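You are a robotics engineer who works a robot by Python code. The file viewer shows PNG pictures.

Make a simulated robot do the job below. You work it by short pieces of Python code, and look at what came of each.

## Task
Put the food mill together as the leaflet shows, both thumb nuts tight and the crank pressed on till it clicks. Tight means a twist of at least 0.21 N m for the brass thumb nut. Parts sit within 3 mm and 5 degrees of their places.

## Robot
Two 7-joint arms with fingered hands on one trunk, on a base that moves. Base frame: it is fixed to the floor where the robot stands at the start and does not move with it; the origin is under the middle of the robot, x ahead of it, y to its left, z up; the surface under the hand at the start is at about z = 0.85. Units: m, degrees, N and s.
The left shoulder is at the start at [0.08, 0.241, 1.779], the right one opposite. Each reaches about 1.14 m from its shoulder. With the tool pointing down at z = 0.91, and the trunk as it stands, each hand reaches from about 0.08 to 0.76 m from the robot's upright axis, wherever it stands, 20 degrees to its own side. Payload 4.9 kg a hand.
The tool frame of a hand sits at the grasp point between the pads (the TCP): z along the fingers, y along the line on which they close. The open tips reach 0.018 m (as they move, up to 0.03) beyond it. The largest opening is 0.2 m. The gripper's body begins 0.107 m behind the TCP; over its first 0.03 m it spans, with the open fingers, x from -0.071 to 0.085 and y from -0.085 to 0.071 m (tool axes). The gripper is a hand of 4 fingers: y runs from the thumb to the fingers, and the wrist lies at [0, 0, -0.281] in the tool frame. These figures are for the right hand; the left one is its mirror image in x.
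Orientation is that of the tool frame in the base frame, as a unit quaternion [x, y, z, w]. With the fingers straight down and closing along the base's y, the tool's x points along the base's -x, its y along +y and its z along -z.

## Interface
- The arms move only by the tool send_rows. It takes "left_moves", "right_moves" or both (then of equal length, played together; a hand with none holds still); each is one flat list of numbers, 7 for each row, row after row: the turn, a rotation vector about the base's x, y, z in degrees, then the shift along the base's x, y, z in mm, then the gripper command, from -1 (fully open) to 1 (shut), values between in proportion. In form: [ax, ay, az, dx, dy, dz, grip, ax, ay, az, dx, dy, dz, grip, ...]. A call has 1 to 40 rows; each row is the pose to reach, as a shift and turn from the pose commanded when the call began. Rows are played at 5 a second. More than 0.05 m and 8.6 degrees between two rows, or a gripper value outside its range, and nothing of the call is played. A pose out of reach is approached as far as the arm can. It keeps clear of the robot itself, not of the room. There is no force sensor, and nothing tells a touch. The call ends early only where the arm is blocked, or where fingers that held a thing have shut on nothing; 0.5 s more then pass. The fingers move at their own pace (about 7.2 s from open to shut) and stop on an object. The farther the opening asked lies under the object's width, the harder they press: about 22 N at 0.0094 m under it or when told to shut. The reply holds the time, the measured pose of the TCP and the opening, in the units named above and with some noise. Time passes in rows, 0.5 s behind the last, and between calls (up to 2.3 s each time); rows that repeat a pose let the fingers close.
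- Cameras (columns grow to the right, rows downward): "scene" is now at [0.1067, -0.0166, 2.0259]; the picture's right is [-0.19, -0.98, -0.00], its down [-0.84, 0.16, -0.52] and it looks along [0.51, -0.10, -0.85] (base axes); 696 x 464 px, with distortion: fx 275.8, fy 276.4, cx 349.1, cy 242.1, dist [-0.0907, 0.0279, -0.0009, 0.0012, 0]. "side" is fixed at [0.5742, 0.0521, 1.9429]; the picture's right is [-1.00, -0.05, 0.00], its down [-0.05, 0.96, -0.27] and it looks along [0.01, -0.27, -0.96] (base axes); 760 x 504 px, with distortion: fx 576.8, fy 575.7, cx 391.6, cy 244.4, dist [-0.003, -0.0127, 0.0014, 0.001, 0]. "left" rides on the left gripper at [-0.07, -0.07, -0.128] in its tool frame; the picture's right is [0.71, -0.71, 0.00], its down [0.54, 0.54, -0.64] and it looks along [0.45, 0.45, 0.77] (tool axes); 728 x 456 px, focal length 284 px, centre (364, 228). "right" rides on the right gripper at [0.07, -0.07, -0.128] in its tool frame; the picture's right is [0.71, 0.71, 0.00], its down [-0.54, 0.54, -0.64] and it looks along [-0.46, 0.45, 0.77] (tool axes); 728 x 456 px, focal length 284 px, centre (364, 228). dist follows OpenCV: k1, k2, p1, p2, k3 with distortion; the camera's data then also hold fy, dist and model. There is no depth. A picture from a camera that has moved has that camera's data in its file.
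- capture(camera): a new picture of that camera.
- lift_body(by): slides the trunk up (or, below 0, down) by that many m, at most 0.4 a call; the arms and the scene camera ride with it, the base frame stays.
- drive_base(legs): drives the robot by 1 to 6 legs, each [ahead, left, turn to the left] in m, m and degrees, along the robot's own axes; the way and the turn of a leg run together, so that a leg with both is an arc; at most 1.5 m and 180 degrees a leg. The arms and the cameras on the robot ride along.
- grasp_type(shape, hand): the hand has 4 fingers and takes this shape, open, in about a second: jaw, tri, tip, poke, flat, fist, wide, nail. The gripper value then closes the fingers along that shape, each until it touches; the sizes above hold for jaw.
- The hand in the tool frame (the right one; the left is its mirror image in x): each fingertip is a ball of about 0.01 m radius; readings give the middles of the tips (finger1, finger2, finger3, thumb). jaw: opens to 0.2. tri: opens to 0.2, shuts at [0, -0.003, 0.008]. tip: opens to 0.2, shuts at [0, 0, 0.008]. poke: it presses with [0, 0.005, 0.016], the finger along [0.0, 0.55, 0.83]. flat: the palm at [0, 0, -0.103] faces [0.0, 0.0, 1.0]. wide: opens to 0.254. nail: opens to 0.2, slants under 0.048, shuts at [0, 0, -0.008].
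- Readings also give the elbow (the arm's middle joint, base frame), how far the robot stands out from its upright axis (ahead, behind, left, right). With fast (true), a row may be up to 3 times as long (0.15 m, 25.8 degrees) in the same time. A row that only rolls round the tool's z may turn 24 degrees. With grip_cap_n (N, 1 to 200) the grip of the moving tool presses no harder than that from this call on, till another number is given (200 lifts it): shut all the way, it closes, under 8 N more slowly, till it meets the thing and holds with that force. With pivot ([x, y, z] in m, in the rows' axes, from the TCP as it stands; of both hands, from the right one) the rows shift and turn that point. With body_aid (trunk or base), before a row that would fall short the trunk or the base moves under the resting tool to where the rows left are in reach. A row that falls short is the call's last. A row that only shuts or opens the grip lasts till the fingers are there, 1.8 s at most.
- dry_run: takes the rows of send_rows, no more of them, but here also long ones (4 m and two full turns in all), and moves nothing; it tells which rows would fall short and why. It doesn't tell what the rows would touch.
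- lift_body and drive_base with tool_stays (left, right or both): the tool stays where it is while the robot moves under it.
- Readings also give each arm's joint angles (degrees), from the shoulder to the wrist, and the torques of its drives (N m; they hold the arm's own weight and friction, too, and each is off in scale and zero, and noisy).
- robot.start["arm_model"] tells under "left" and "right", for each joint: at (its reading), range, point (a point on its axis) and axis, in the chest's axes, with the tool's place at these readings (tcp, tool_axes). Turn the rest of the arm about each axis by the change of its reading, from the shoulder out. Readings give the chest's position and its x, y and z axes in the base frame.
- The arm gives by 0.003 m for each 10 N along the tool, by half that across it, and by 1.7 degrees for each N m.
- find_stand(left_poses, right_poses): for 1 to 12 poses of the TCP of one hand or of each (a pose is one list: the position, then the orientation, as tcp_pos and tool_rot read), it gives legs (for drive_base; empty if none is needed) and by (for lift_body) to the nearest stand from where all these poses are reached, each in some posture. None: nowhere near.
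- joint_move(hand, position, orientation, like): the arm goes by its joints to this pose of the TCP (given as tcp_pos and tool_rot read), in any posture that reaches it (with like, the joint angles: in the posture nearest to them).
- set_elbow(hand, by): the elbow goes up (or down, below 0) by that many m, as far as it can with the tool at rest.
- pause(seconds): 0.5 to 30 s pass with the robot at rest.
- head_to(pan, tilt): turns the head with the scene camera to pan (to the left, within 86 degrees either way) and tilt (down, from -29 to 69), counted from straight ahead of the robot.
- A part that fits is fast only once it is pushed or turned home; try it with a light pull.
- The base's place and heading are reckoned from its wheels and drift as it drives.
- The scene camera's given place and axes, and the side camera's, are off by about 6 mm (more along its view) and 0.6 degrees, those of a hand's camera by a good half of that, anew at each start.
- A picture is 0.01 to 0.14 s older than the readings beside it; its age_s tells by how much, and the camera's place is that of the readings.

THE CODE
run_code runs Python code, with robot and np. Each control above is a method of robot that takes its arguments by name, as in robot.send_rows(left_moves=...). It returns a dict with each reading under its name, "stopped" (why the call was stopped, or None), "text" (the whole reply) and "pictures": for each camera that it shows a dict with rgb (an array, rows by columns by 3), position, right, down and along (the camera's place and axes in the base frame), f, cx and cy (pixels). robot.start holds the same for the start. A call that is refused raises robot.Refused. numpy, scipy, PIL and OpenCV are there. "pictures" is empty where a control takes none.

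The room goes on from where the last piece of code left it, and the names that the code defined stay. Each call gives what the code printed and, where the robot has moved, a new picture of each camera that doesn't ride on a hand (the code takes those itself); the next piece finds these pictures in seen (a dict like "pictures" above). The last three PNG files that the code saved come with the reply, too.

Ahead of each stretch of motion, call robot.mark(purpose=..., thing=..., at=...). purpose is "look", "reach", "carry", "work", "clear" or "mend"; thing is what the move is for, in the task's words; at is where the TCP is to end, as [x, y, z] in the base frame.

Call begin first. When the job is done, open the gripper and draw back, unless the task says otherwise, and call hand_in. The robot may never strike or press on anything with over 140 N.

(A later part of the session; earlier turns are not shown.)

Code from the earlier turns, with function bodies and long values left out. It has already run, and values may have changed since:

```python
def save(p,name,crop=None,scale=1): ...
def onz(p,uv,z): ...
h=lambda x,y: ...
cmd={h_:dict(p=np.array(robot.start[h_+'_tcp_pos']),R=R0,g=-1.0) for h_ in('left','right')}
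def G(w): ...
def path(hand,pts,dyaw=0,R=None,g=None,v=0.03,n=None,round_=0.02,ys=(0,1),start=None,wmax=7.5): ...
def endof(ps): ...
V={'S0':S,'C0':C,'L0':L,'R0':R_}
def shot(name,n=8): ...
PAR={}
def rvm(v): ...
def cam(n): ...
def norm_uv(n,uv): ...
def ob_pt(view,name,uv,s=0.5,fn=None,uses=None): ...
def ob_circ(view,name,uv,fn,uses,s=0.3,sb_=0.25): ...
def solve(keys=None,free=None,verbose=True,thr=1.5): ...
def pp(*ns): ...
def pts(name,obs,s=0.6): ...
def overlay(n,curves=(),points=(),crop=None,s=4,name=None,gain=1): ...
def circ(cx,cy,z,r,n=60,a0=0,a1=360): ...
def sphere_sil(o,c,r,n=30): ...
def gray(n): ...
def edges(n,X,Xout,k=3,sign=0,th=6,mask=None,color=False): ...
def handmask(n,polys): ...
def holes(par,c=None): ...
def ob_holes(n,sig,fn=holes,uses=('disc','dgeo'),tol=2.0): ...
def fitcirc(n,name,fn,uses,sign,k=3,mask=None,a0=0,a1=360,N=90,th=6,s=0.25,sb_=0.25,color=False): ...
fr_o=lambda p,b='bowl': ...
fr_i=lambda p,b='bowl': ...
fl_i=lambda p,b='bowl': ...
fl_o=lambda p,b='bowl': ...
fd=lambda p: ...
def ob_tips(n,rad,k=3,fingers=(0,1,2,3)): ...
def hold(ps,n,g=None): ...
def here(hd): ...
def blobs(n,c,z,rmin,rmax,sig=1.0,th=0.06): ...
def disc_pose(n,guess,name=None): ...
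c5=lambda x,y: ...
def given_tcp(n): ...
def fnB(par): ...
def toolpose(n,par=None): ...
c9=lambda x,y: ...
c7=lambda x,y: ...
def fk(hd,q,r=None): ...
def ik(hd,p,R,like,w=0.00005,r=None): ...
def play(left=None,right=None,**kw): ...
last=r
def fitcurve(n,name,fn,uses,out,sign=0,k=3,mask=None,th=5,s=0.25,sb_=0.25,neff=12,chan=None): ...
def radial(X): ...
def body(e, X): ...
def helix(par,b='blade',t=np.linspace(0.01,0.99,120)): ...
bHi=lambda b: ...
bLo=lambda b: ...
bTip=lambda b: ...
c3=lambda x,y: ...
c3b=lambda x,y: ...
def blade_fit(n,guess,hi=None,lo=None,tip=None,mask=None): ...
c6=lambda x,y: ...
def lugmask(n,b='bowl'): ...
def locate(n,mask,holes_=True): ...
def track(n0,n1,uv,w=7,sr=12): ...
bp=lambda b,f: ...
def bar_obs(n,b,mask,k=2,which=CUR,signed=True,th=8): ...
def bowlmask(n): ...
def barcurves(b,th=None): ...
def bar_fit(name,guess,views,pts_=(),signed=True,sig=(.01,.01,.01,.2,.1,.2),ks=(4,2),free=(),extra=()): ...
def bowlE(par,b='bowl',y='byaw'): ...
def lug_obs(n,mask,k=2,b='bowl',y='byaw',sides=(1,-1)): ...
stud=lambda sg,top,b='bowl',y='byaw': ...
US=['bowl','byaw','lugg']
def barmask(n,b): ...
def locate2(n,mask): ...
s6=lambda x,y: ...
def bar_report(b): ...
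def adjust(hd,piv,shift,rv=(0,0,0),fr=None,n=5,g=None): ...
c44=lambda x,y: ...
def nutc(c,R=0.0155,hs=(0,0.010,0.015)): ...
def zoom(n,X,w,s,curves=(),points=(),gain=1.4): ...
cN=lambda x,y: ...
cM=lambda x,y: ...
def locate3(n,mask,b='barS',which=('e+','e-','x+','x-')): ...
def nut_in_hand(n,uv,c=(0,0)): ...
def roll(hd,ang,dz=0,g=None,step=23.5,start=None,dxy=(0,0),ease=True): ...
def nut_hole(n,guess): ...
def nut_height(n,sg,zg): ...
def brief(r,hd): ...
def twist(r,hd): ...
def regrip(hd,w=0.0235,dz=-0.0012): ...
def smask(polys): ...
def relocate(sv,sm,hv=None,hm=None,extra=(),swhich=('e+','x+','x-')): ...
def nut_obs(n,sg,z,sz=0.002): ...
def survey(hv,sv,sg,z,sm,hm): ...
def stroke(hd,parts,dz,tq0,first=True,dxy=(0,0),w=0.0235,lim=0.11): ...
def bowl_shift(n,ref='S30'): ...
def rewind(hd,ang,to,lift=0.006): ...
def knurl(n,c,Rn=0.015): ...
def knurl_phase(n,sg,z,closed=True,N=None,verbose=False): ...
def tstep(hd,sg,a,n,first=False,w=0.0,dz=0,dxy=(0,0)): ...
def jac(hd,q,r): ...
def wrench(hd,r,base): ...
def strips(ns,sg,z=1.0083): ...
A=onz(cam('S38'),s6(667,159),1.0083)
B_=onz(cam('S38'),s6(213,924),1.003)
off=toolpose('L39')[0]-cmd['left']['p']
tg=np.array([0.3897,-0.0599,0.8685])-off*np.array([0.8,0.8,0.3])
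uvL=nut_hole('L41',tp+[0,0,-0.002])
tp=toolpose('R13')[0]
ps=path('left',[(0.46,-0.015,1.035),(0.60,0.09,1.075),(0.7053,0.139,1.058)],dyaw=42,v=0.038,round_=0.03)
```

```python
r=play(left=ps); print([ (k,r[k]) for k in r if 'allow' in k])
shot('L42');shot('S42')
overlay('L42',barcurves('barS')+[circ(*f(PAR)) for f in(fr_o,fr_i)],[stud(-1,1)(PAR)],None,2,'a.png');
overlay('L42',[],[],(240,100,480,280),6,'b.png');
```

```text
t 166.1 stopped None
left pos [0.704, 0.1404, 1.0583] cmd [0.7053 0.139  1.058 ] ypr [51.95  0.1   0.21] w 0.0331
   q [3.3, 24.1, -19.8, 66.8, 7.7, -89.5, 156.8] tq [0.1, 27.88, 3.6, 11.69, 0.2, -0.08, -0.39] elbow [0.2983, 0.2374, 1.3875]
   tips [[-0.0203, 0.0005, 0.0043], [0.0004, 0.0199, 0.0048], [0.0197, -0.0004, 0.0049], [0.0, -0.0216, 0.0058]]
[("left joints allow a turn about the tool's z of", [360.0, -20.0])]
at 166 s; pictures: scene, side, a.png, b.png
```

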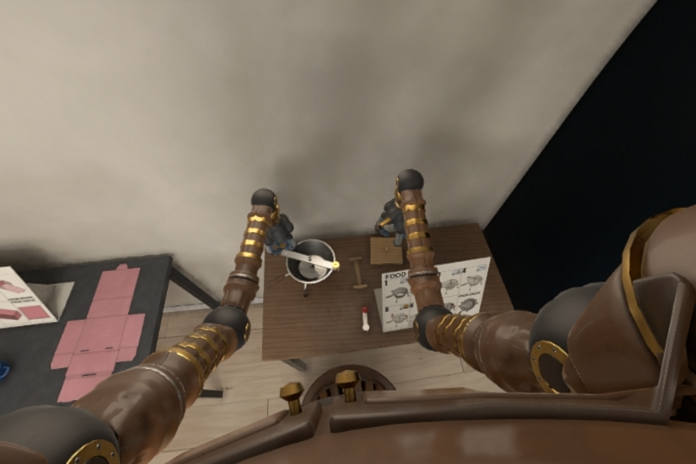

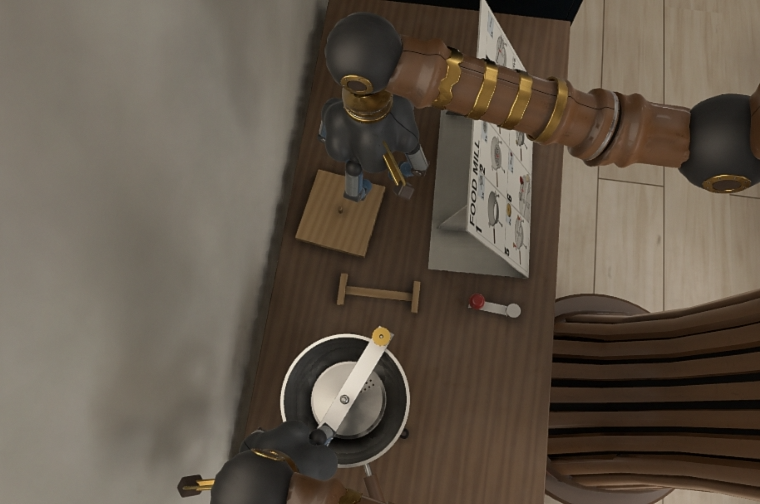

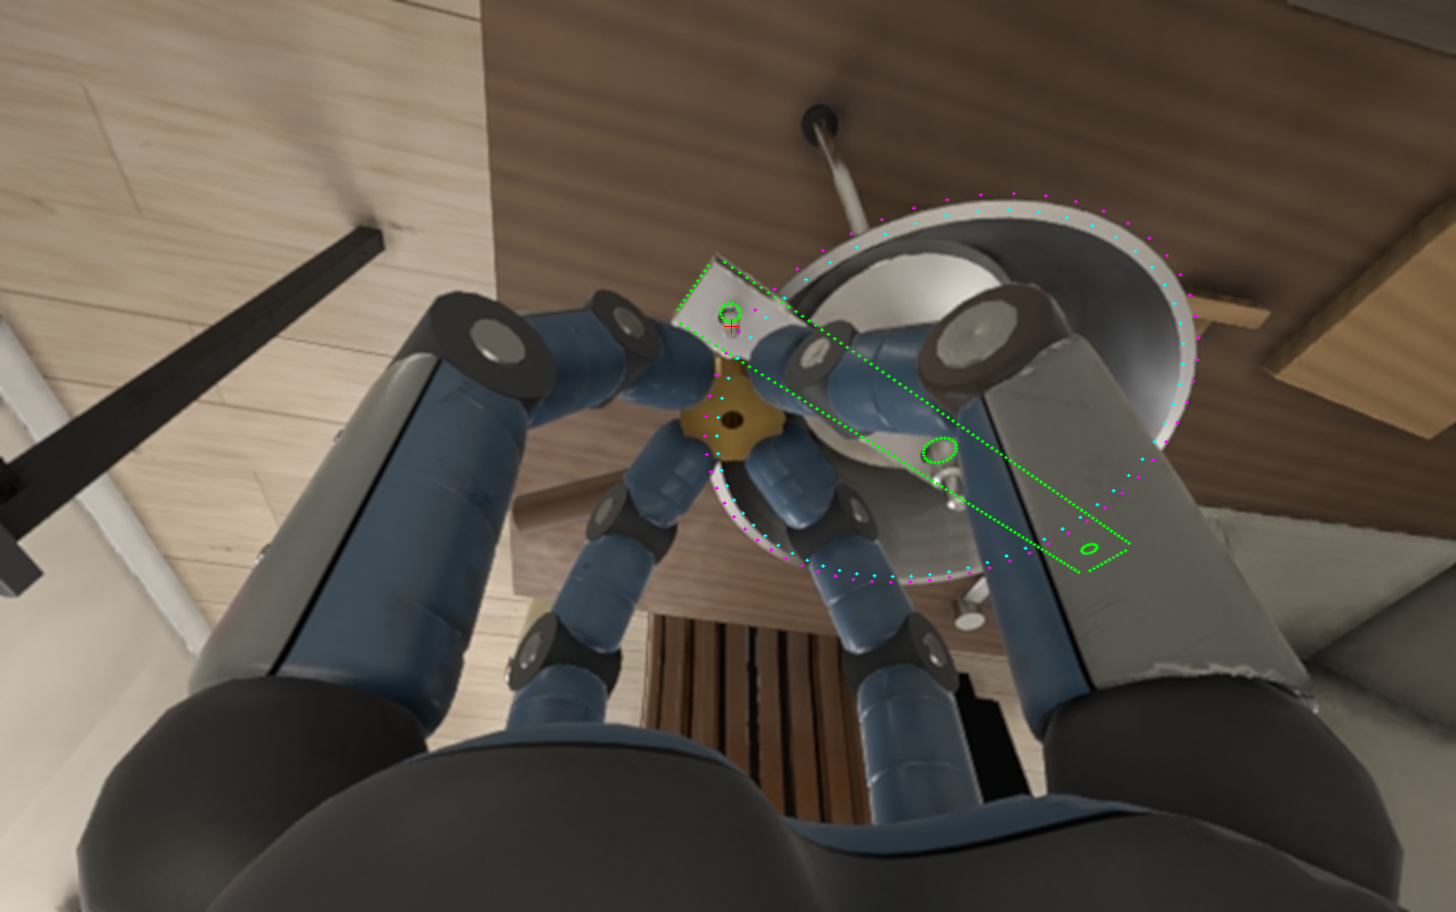

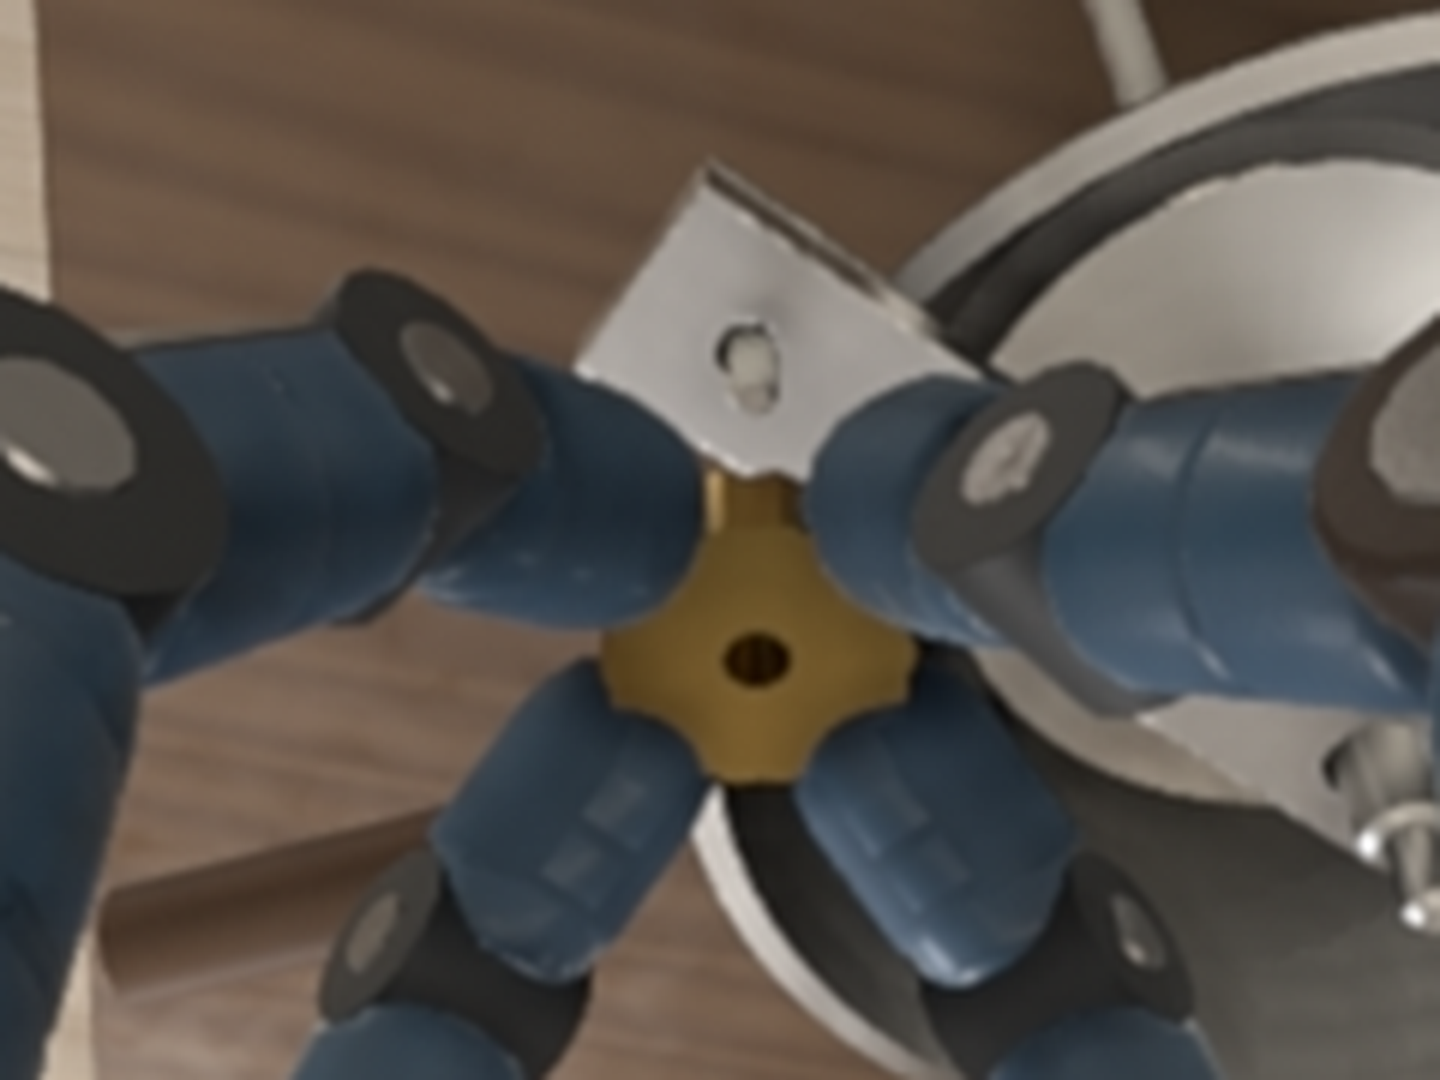

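```python
n='L42'
HL4=[[(185,690),(395,345),(440,290),(520,300),(600,286),(700,330),(720,358),(750,358),(790,322),(900,322),(990,282),(1045,285),(1080,340),(1320,700),(1035,745),(955,440),(785,425),(840,480),(880,520),(965,680),(850,700),(790,550),(740,470),(715,470),(680,540),(610,730),(500,730),(510,640),(590,500),(680,415),(535,435),(450,735),(420,790),(60,790)]]
ML=handmask(n,HL4)
ob_pt(n,'studLt',cM(752,391),0.4,stud(-1,1),US)
tp,Rt=locate3(n,ML,which=())
tp,Rt=relocate('S38',smask([[(368,322),(398,322),(398,350),(368,350)]]),n,ML,extra=[('S38','nutR'),('S38','studL'),(n,'studLt')],swhich=('e+','x-'))
uv=nut_hole(n,tp+[0,0,-0.002]); nh=nut_in_hand(n,uv,(-0.0002,-0.0006)); print(uv,'nut top in tool',nh)
nb=tp+Rt@(nh+[0,0,0.016]); print('nut bottom - stud top',((nb-stud(-1,1)(PAR))*1000).round(1), onz(cam(n),cM(752,391),1.003))
overlay(n,barcurves('barS')+[circ(*f(PAR),120) for f in(fr_o,fr_i)],[stud(-1,1)(PAR)],(320,80,620,310),4.8,'b.png');
```

```text
rms 0.28 it 1
L42 fit-cmd [ 0.2  0.7 -0.3] read-cmd [-1.3  1.4  0.3] cam-cmd [-1.8 -0.1  0.2]
rms 0.31 it 3
L42 tcp [0.7053 0.1396 1.0576] fit-cmd [-0.   0.6 -0.4] [52.08  0.04  0.28]
rms 0.22 it 2
rms 0.22 it 1
bowl [0.6522 0.0416 0.9844] yaw [-118.4482] studs [ 0.599  -0.0566  1.003 ] [0.7054 0.1399 1.003 ]
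L42 tcp [0.7053 0.1396 1.0576] fit-cmd [ 0.   0.6 -0.4]
[365.7471 209.5232] nut top in tool [-0.0002 -0.0006  0.0021]
nut bottom - stud top [ 0.5 -0.4 36.5] [0.7058 0.1401 1.003 ]
at 166 s; pictures: b.png
```

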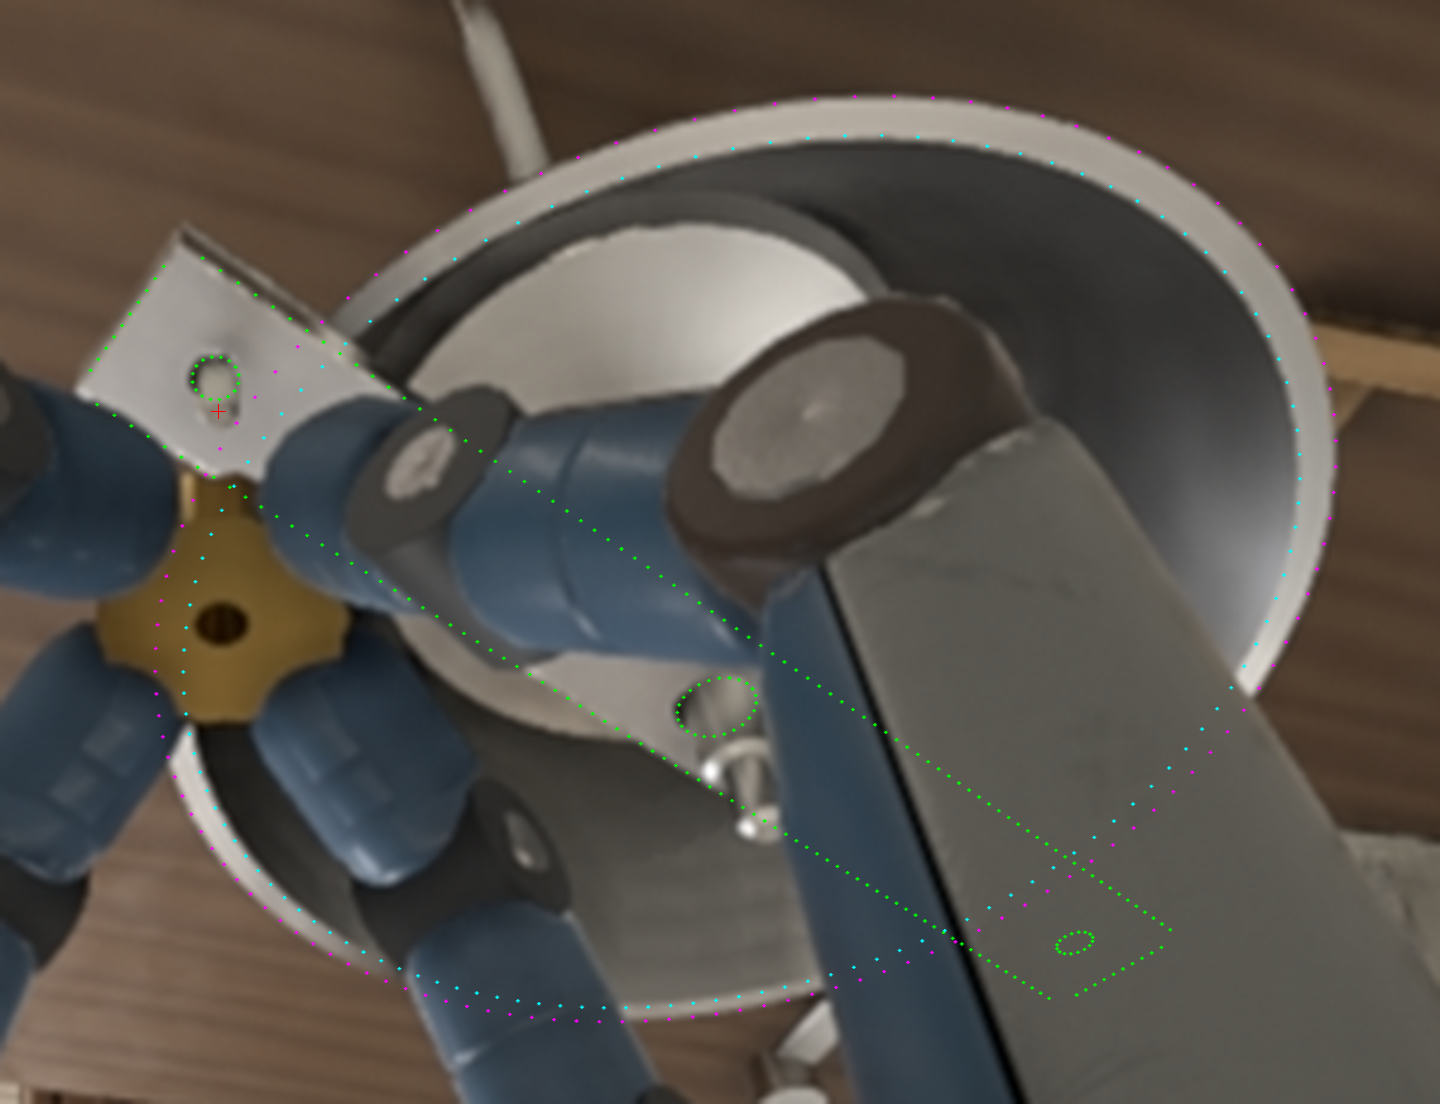

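```python
r=play(left=adjust('left',[0,0,0],[-0.0003,0.0004,-0.0335],[-0.2,0,0],n=5),quiet=True); brief(r,'left'); baseL=np.array(r['left_joint torques'])
n='L43'; shot(n); tp,Rt=locate3(n,ML,which=())
d=tp+Rt@(nh+[0,0,0.016])-stud(-1,1)(PAR); print('nut bottom - stud top',(d*1000).round(1))
assert np.abs(d[:2]).max()<0.003
r=play(left=adjust('left',[0,0,0],[-0.8*d[0],-0.8*d[1],1.0135-tp[2]],fr=[0.15,0.35,0.6,0.82,1]),quiet=True); brief(r,'left'); print(wrench('left',r,baseL))
n='L44'; shot(n); tp,Rt=locate3(n,ML,which=()); nut_height(n,-1,1.013)
d=tp+Rt@(nh+[0,0,0.016])-stud(-1,1)(PAR); print('nut bottom - stud top',(d*1000).round(1))
def bowl_shift(n,ref='S42'):
    for u in((381,336),(290,370),(344,399)): track(ref,n,np.array(u,float),12,9)
    print()
shot('S44'); bowl_shift('S44')
overlay(n,barcurves('barS'),[],(300,130,440,260),6,'b.png');
```

```text
167.5 None z [0.7035, 0.1416, 1.0253] cmd [0.705  0.1394 1.0245] w 0.0331 q7 156.2 tq [-1.07, 29.13, 4.97, 11.25, 0.09, 0.12, -0.31] 
    tips [[-0.0203, 0.0005, 0.0043], [0.0004, 0.0199, 0.0048], [0.0197, -0.0004, 0.0049], [0.0, -0.0216, 0.0058]] twist -0.9
rms 0.28 it 1
L43 fit-cmd [-0.2  1.8  0.7] read-cmd [-1.5  2.2  0.8] cam-cmd [-1.4  1.4  2.3]
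rms 0.28 it 0
L43 tcp [0.7048 0.1412 1.0252] fit-cmd [-0.2  1.8  0.7] [51.98  0.15 -0.22]
nut bottom - stud top [-0.1  1.1  4.1]
168.9 None z [0.7054, 0.1408, 1.0146] cmd [0.705  0.1385 1.0128] w 0.0328 q7 156.3 tq [-1.32, 26.69, 4.16, 9.43, 0.89, 0.23, -0.44] 
    tips [[-0.0203, 0.0005, 0.0043], [0.0004, 0.0199, 0.0048], [0.0192, 0.0005, 0.0035], [0.0005, -0.0205, 0.005]] twist 0.1
[ 0.03 -1.33 -4.63 -0.3   0.07 -0.12]
rms 0.26 it 1
L44 fit-cmd [1.  1.3 2.6] read-cmd [0.4 2.3 1.8] cam-cmd [0.5 1.9 1.8]
rms 0.26 it 0
L44 tcp [0.7061 0.1398 1.0154] fit-cmd [1.  1.3 2.6] [51.97  0.01 -0.2 ]
nut top [0.7055 0.1398 1.0123] lateral miss mm 0.1 [365.1 210.2]
nut bottom - stud top [ 1.2 -0.4 -5.8]
track [ 0.03 -0.  ] 1.0; track [-0.    0.01] 1.0; track [ 0.01 -0.02] 1.0;
at 169 s; pictures: scene, side, b.png
```

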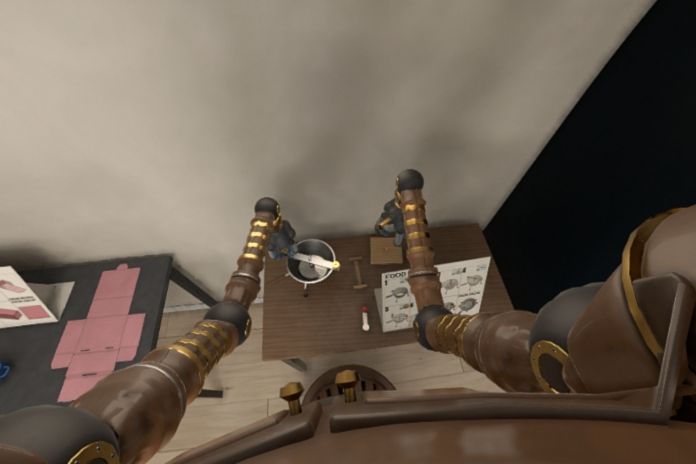

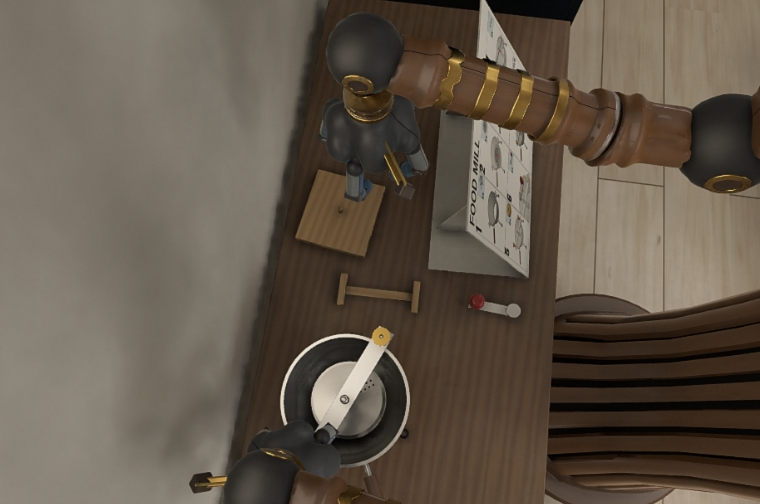

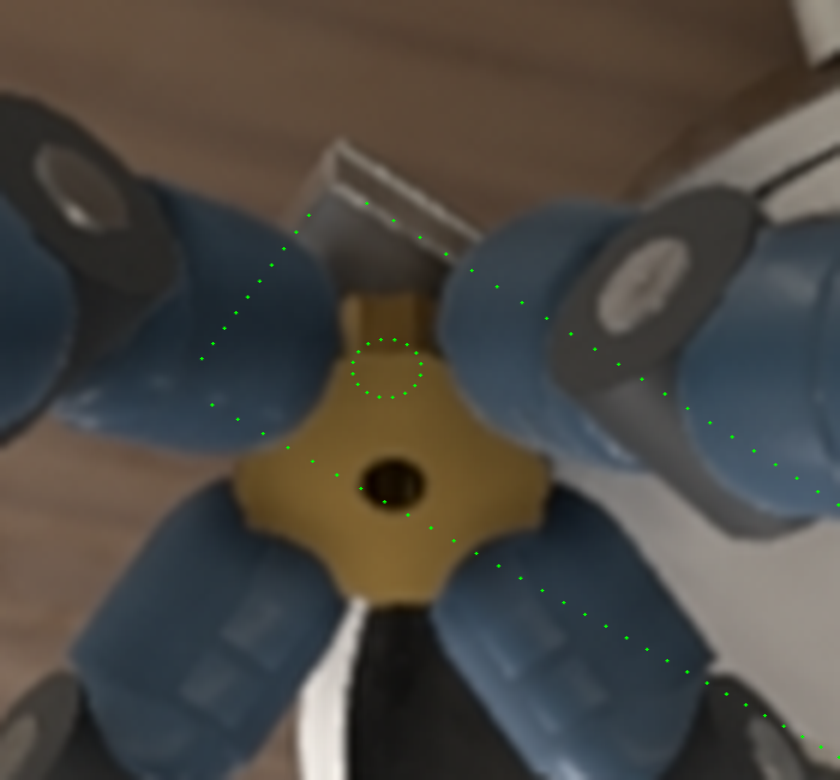

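```python
robot.mark(purpose='work',thing='thumb nut',at=[0.7054,0.1399,1.012])
ps=roll('left',322,dz=0.0002,dxy=(0.0002,0.0003))
play(left=ps,dry=True)
r=play(left=ps,quiet=True); brief(r,'left'); print(r['left_joint angles'])
shot('S45'); bowl_shift('S45'); n='L45'; shot(n); tp,Rt=locate3(n,ML,which=()); nut_height(n,-1,1.012)
r=play(left=rewind('left',322,[0.7053,0.1390,1.0148]),quiet=True); brief(r,'left')
HL5=[[(160,700),(340,335),(385,258),(470,272),(555,248),(685,315),(665,378),(585,380),(495,410),(455,720),(420,790),(60,790)],[(778,325),(815,282),(980,285),(1075,243),(1150,305),(1345,715),(1040,730),(990,415),(880,410),(800,375)],[(595,495),(640,433),(692,448),(690,500),(600,730),(492,730),(492,660),(560,530)],[(770,465),(800,434),(840,450),(900,530),(990,800),(865,820),(855,680),(810,560)]]
MLO=handmask(n,HL5)
n='L46'; shot(n); tp,Rt=locate3(n,MLO,which=()); nut_height(n,-1,1.0115); shot('S46'); bowl_shift('S46')
overlay(n,barcurves('barS'),[],(300,130,440,260),5,'b.png');
```

```text
15 rows: every row is in reach
left fingertips at the last pose, as now bent (base frame): [[0.705, 0.16, 1.008], [0.685, 0.14, 1.008], [0.705, 0.12, 1.009], [0.725, 0.14, 1.008]]
172.4 None z [0.7047, 0.1408, 1.0142] cmd [0.7052 0.1388 1.013 ] w 0.0328 q7 -144.5 tq [-1.73, 27.88, 9.75, 4.94, 0.4, 0.47, -0.5] 
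    tips [[-0.0203, 0.0005, 0.0043], [0.0004, 0.0199, 0.0048], [0.0192, 0.0005, 0.0035], [0.0005, -0.0205, 0.005]] twist 0.1
[26.6, 42.1, -81.6, 58.6, 43.9, -72.2, -144.5]
track [ 0.03 -0.01] 1.0; track [-0.01  0.01] 1.0; track [-0.   -0.02] 1.0; 
rms 0.96 it 2
  high vL45 [ 3.1  0.3  2.1 -0.5 -3.2  0.7]
L45 fit-cmd [1.9 1.3 2.9] read-cmd [-0.5  2.   1.2] cam-cmd [0.1 0.3 1.5]
rms 0.96 it 0
  high vL45 [ 3.1  0.3  2.1 -0.5 -3.2  0.7]
L45 tcp [0.7072 0.1401 1.0158] fit-cmd [1.9 1.3 2.9] [89.82 -0.48  0.05]
nut top [0.7062 0.1391 1.0118] lateral miss mm 1.0 [365.2 210.4]
177.4 None z [0.705, 0.1399, 1.0139] cmd [0.7053 0.139  1.0148] w 0.0467 q7 156.4 tq [-0.34, 27.31, 3.07, 11.35, 0.08, -0.14, -0.46] 
    tips [[-0.0328, 0.0006, 0.0081], [0.0, 0.0328, 0.0073], [0.0331, -0.0003, 0.0076], [0.0, -0.0316, 0.0083]] twist -0.4
rms 0.39 it 1
L46 fit-cmd [ 1.4  0.8 -0.7] read-cmd [-0.3  0.9 -0.9] cam-cmd [0.8 1.5 0.3]
rms 0.39 it 0
L46 tcp [0.7067 0.1398 1.0141] fit-cmd [ 1.4  0.8 -0.7] [52.25  0.39 -0.37]
nut top [0.7054 0.1399 1.0118] lateral miss mm 0.1 [364.7 211.9]
track [ 0.03 -0.01] 1.0; track [-0.01  0.  ] 1.0; track [ 0.   -0.04] 0.99;
at 177 s; pictures: scene, side, b.png
```

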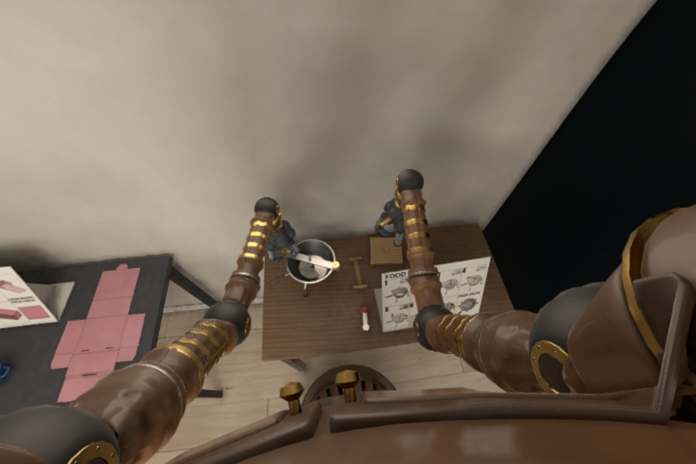

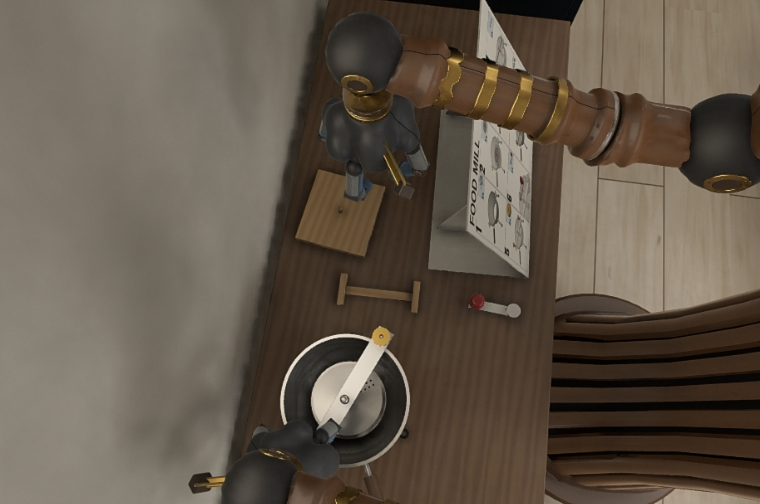

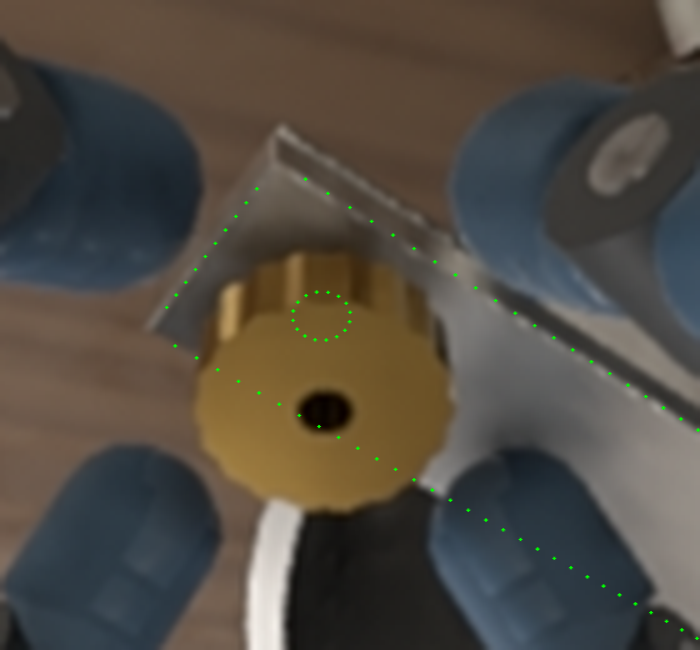

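```python
def moved(n,ref='S42'):
    u=np.array((381.,336.)); d=np.abs(track(ref,n,u,12,9)-u).max(); print(); return d>0.8
for i,z in enumerate((1.0144,1.0138,1.0132)):
    ps=regrip('left'); ps+=roll('left',318,dz=-0.0015,dxy=(-0.0004,0) if i==0 else (0,0),start=endof(ps))
    r=play(left=ps,quiet=True); brief(r,'left'); shot('S47',3)
    if r['stopped'] or abs(twist(r,'left'))>4 or r['left_joint torques'][6]<-0.62 or moved('S47'): break
    r=play(left=rewind('left',318,[0.7049,0.1390,z]),quiet=True); brief(r,'left')
    n='L%d'%(47+i); shot(n); tp,Rt=locate3(n,MLO,which=()); nut_height(n,-1,z-0.003); shot('S47',3)
    if r['stopped'] or moved('S47'): break
overlay(n,barcurves('barS'),[],(300,130,440,260),5,'b.png');
```

```text
181.7 None z [0.7052, 0.1408, 1.0126] cmd [0.7049 0.139  1.0133] w 0.0308 q7 -141.3 tq [-1.08, 26.9, 10.3, 7.99, 1.07, -0.26, -0.4] 
    tips [[-0.0202, 0.0004, 0.0063], [0.0001, 0.0198, 0.0061], [0.0201, -0.0007, 0.0055], [0.0005, -0.0203, 0.0058]] twist -0.5
track [ 0.02 -0.02] 1.0; 
186.7 None z [0.7032, 0.1397, 1.0157] cmd [0.7049 0.139  1.0144] w 0.047 q7 156.5 tq [-0.58, 28.37, 4.46, 10.99, 0.29, 0.13, -0.4] 
    tips [[-0.0332, 0.0, 0.0081], [0.0, 0.0317, 0.0081], [0.0329, -0.0004, 0.0081], [0.0, -0.0323, 0.0072]] twist -0.2
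rms 0.34 it 1
L47 fit-cmd [-0.1  0.7  1.3] read-cmd [-1.7  0.7  1.3] cam-cmd [-1.7  0.3  2.4]
rms 0.34 it 0
L47 tcp [0.7048 0.1397 1.0157] fit-cmd [-0.1  0.7  1.3] [52.16  0.28  0.05]
nut top [0.7055 0.1398 1.0108] lateral miss mm 0.1 [365.3 206.4]
track [ 0.01 -0.01] 1.0; 
191.1 None z [0.7039, 0.1398, 1.0144] cmd [0.7049 0.139  1.0129] w 0.0301 q7 -140.9 tq [-1.41, 27.09, 9.86, 5.68, 0.16, 0.17, -0.37] 
    tips [[-0.0212, 0.0003, 0.0063], [-0.0002, 0.0199, 0.0061], [0.0208, 0.0003, 0.0053], [0.0, -0.0207, 0.0058]] twist 0.1
track [0.02 0.  ] 1.0; 
196.0 None z [0.7044, 0.1394, 1.0149] cmd [0.7049 0.139  1.0138] w 0.0463 q7 156.1 tq [-0.95, 27.52, 4.68, 10.74, 0.42, -0.07, -0.46] 
    tips [[-0.032, -0.0004, 0.0075], [0.0001, 0.0317, 0.0079], [0.0331, 0.0001, 0.0081], [-0.0001, -0.0336, 0.0079]] twist 0.1
rms 0.32 it 1
L48 fit-cmd [1.1 0.1 0.6] read-cmd [-0.5  0.4  1.1] cam-cmd [-0.1 -0.7  0.9]
rms 0.32 it 0
L48 tcp [0.706  0.1391 1.0144] fit-cmd [1.1 0.1 0.6] [52.25  0.14 -0.22]
nut top [0.7054 0.1399 1.0101] lateral miss mm 0.1 [363.6 208.7]
track [0.01 0.01] 1.0; 
200.6 None z [0.7053, 0.1392, 1.0126] cmd [0.7049 0.139  1.0123] w 0.029 q7 -141.3 tq [-2.09, 25.88, 9.6, 6.26, 0.64, -0.34, -0.37] 
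    tips [[-0.0207, 0.0002, 0.0075], [-0.001, 0.0214, 0.0061], [0.0208, 0.0008, 0.0056], [-0.0003, -0.0209, 0.0071]] twist 0.9
track [ 0.02 -0.  ] 1.0; 
205.5 None z [0.7055, 0.1395, 1.0123] cmd [0.7049 0.139  1.0132] w 0.0465 q7 156.3 tq [0.28, 28.58, 4.72, 12.68, 0.17, 0.11, -0.47] 
    tips [[-0.0334, 0.0002, 0.0089], [-0.0006, 0.0319, 0.0075], [0.0324, 0.0006, 0.0074], [-0.0003, -0.0326, 0.0079]] twist 0.3
rms 0.28 it 1
L49 fit-cmd [ 1.   0.1 -0.4] read-cmd [ 0.6  0.5 -0.9] cam-cmd [0.1 0.3 0.9]
rms 0.28 it 0
L49 tcp [0.7059 0.1391 1.0128] fit-cmd [ 1.   0.1 -0.4] [52.23 -0.01 -0.17]
nut top [0.7054 0.14   1.009 ] lateral miss mm 0.1 [363.6 209.1]
track [0.01 0.  ] 1.0;
at 205 s; pictures: scene, side, b.png
```

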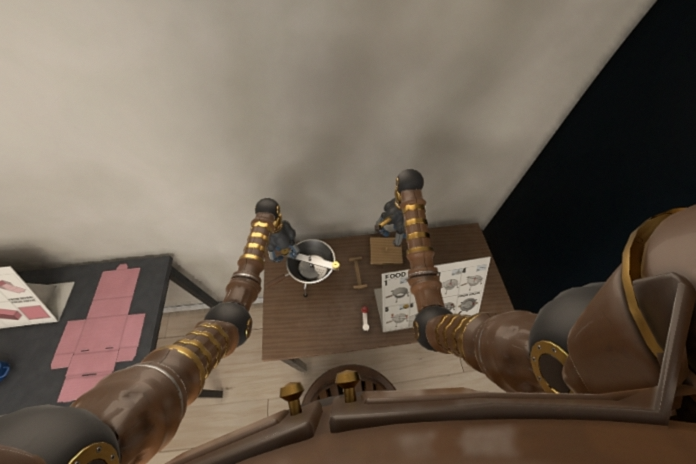

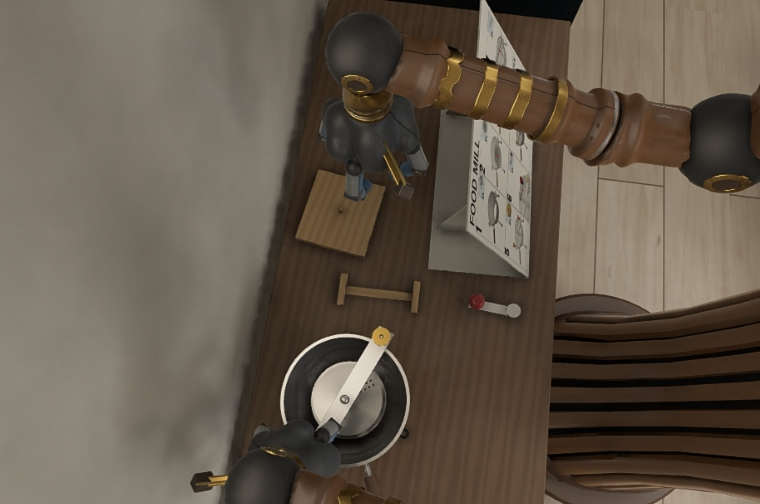

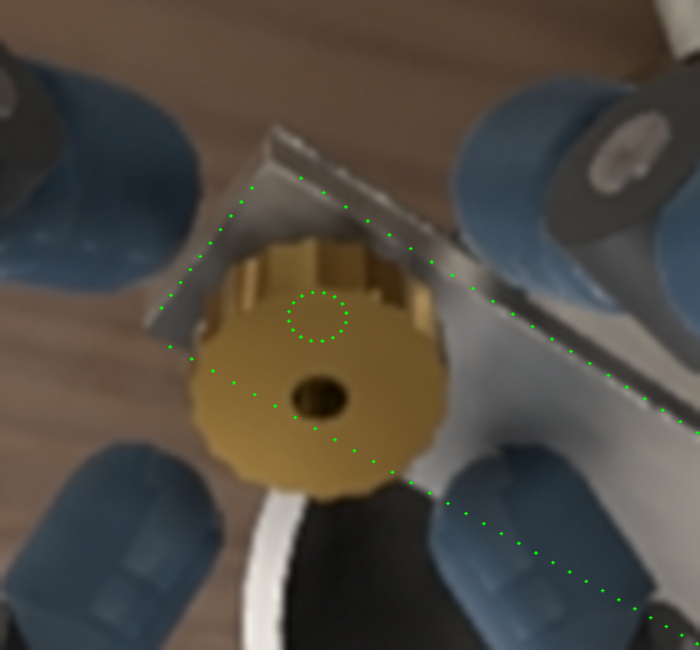

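```python
import inspect
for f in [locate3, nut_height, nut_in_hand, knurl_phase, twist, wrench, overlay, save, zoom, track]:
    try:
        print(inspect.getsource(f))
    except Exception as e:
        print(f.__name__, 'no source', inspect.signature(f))
shot('L50'); shot('S50')
from PIL import Image
Image.fromarray(np.clip(V['L50']['rgb'],0,255).astype(np.uint8)).resize((1456,912),Image.LANCZOS).save('/tmp/L50.png')
Image.fromarray(np.clip(V['S50']['rgb'],0,255).astype(np.uint8)).resize((1520,1008),Image.LANCZOS).save('/tmp/S50.png')
brief(last,'left')
print(moved('S50'))
```

```text
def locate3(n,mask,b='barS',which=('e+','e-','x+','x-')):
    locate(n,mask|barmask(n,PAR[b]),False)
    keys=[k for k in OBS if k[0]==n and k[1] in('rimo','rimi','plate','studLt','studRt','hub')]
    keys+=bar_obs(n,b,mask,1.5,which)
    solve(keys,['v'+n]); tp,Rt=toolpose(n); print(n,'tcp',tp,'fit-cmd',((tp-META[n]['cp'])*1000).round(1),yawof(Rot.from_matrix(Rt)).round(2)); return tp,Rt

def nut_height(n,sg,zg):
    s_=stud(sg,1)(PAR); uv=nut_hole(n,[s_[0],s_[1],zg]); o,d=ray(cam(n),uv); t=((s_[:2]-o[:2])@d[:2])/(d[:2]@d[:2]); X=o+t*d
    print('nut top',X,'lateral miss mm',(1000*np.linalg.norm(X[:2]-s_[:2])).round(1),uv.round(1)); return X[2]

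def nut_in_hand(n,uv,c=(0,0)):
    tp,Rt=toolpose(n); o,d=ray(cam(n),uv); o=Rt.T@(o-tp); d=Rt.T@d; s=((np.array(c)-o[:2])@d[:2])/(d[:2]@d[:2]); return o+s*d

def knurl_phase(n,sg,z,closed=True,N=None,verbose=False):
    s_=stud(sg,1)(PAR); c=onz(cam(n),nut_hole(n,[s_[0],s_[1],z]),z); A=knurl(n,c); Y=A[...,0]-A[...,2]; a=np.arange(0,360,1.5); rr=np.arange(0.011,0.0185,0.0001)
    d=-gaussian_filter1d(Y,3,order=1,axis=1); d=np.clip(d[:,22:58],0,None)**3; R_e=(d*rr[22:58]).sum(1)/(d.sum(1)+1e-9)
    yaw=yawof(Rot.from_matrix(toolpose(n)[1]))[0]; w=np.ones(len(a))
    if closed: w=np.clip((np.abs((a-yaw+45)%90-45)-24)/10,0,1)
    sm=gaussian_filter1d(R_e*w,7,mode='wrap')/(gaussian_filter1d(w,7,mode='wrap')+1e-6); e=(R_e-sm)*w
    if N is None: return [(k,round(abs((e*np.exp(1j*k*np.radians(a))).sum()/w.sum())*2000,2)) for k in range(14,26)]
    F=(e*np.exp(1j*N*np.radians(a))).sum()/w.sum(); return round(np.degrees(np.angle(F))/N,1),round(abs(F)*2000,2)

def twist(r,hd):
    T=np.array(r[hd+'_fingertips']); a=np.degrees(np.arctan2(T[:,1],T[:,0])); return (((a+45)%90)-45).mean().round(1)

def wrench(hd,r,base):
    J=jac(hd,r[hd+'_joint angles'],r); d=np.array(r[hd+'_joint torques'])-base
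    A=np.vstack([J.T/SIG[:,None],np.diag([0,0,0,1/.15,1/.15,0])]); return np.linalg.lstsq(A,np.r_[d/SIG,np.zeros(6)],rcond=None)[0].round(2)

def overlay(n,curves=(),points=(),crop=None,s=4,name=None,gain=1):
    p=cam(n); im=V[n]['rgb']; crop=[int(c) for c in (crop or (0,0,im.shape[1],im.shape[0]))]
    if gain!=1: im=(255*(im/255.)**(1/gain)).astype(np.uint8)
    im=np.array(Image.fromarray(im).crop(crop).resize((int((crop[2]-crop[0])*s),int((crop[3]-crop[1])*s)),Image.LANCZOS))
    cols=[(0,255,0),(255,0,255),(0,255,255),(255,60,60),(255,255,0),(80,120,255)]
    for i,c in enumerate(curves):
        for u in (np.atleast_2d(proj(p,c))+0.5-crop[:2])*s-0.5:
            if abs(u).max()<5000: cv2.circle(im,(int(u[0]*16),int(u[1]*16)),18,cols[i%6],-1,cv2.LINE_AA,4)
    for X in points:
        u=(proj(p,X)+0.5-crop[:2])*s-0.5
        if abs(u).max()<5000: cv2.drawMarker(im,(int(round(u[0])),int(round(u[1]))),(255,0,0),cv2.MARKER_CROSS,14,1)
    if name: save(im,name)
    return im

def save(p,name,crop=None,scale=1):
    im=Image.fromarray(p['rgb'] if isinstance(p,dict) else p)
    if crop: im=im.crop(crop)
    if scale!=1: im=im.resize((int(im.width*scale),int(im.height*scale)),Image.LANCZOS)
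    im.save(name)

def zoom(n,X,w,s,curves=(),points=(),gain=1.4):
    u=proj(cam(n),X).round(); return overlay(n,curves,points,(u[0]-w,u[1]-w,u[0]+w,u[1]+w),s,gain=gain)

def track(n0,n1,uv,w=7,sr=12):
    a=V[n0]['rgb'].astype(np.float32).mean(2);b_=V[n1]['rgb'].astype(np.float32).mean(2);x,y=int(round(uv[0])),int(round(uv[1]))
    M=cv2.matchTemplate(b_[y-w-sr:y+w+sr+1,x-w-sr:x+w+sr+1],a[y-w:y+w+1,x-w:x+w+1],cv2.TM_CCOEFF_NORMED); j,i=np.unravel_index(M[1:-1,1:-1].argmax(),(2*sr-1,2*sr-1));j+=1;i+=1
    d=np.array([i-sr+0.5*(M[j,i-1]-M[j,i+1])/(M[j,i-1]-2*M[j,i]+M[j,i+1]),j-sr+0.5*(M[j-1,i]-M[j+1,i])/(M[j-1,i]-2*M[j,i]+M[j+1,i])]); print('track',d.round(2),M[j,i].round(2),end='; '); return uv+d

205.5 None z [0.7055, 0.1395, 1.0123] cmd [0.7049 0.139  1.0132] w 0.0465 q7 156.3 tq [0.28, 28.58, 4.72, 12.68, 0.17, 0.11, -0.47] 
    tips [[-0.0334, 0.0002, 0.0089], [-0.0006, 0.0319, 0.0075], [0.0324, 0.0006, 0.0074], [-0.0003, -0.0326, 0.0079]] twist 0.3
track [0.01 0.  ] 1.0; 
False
at 205 s; pictures: L50.png, S50.png
```

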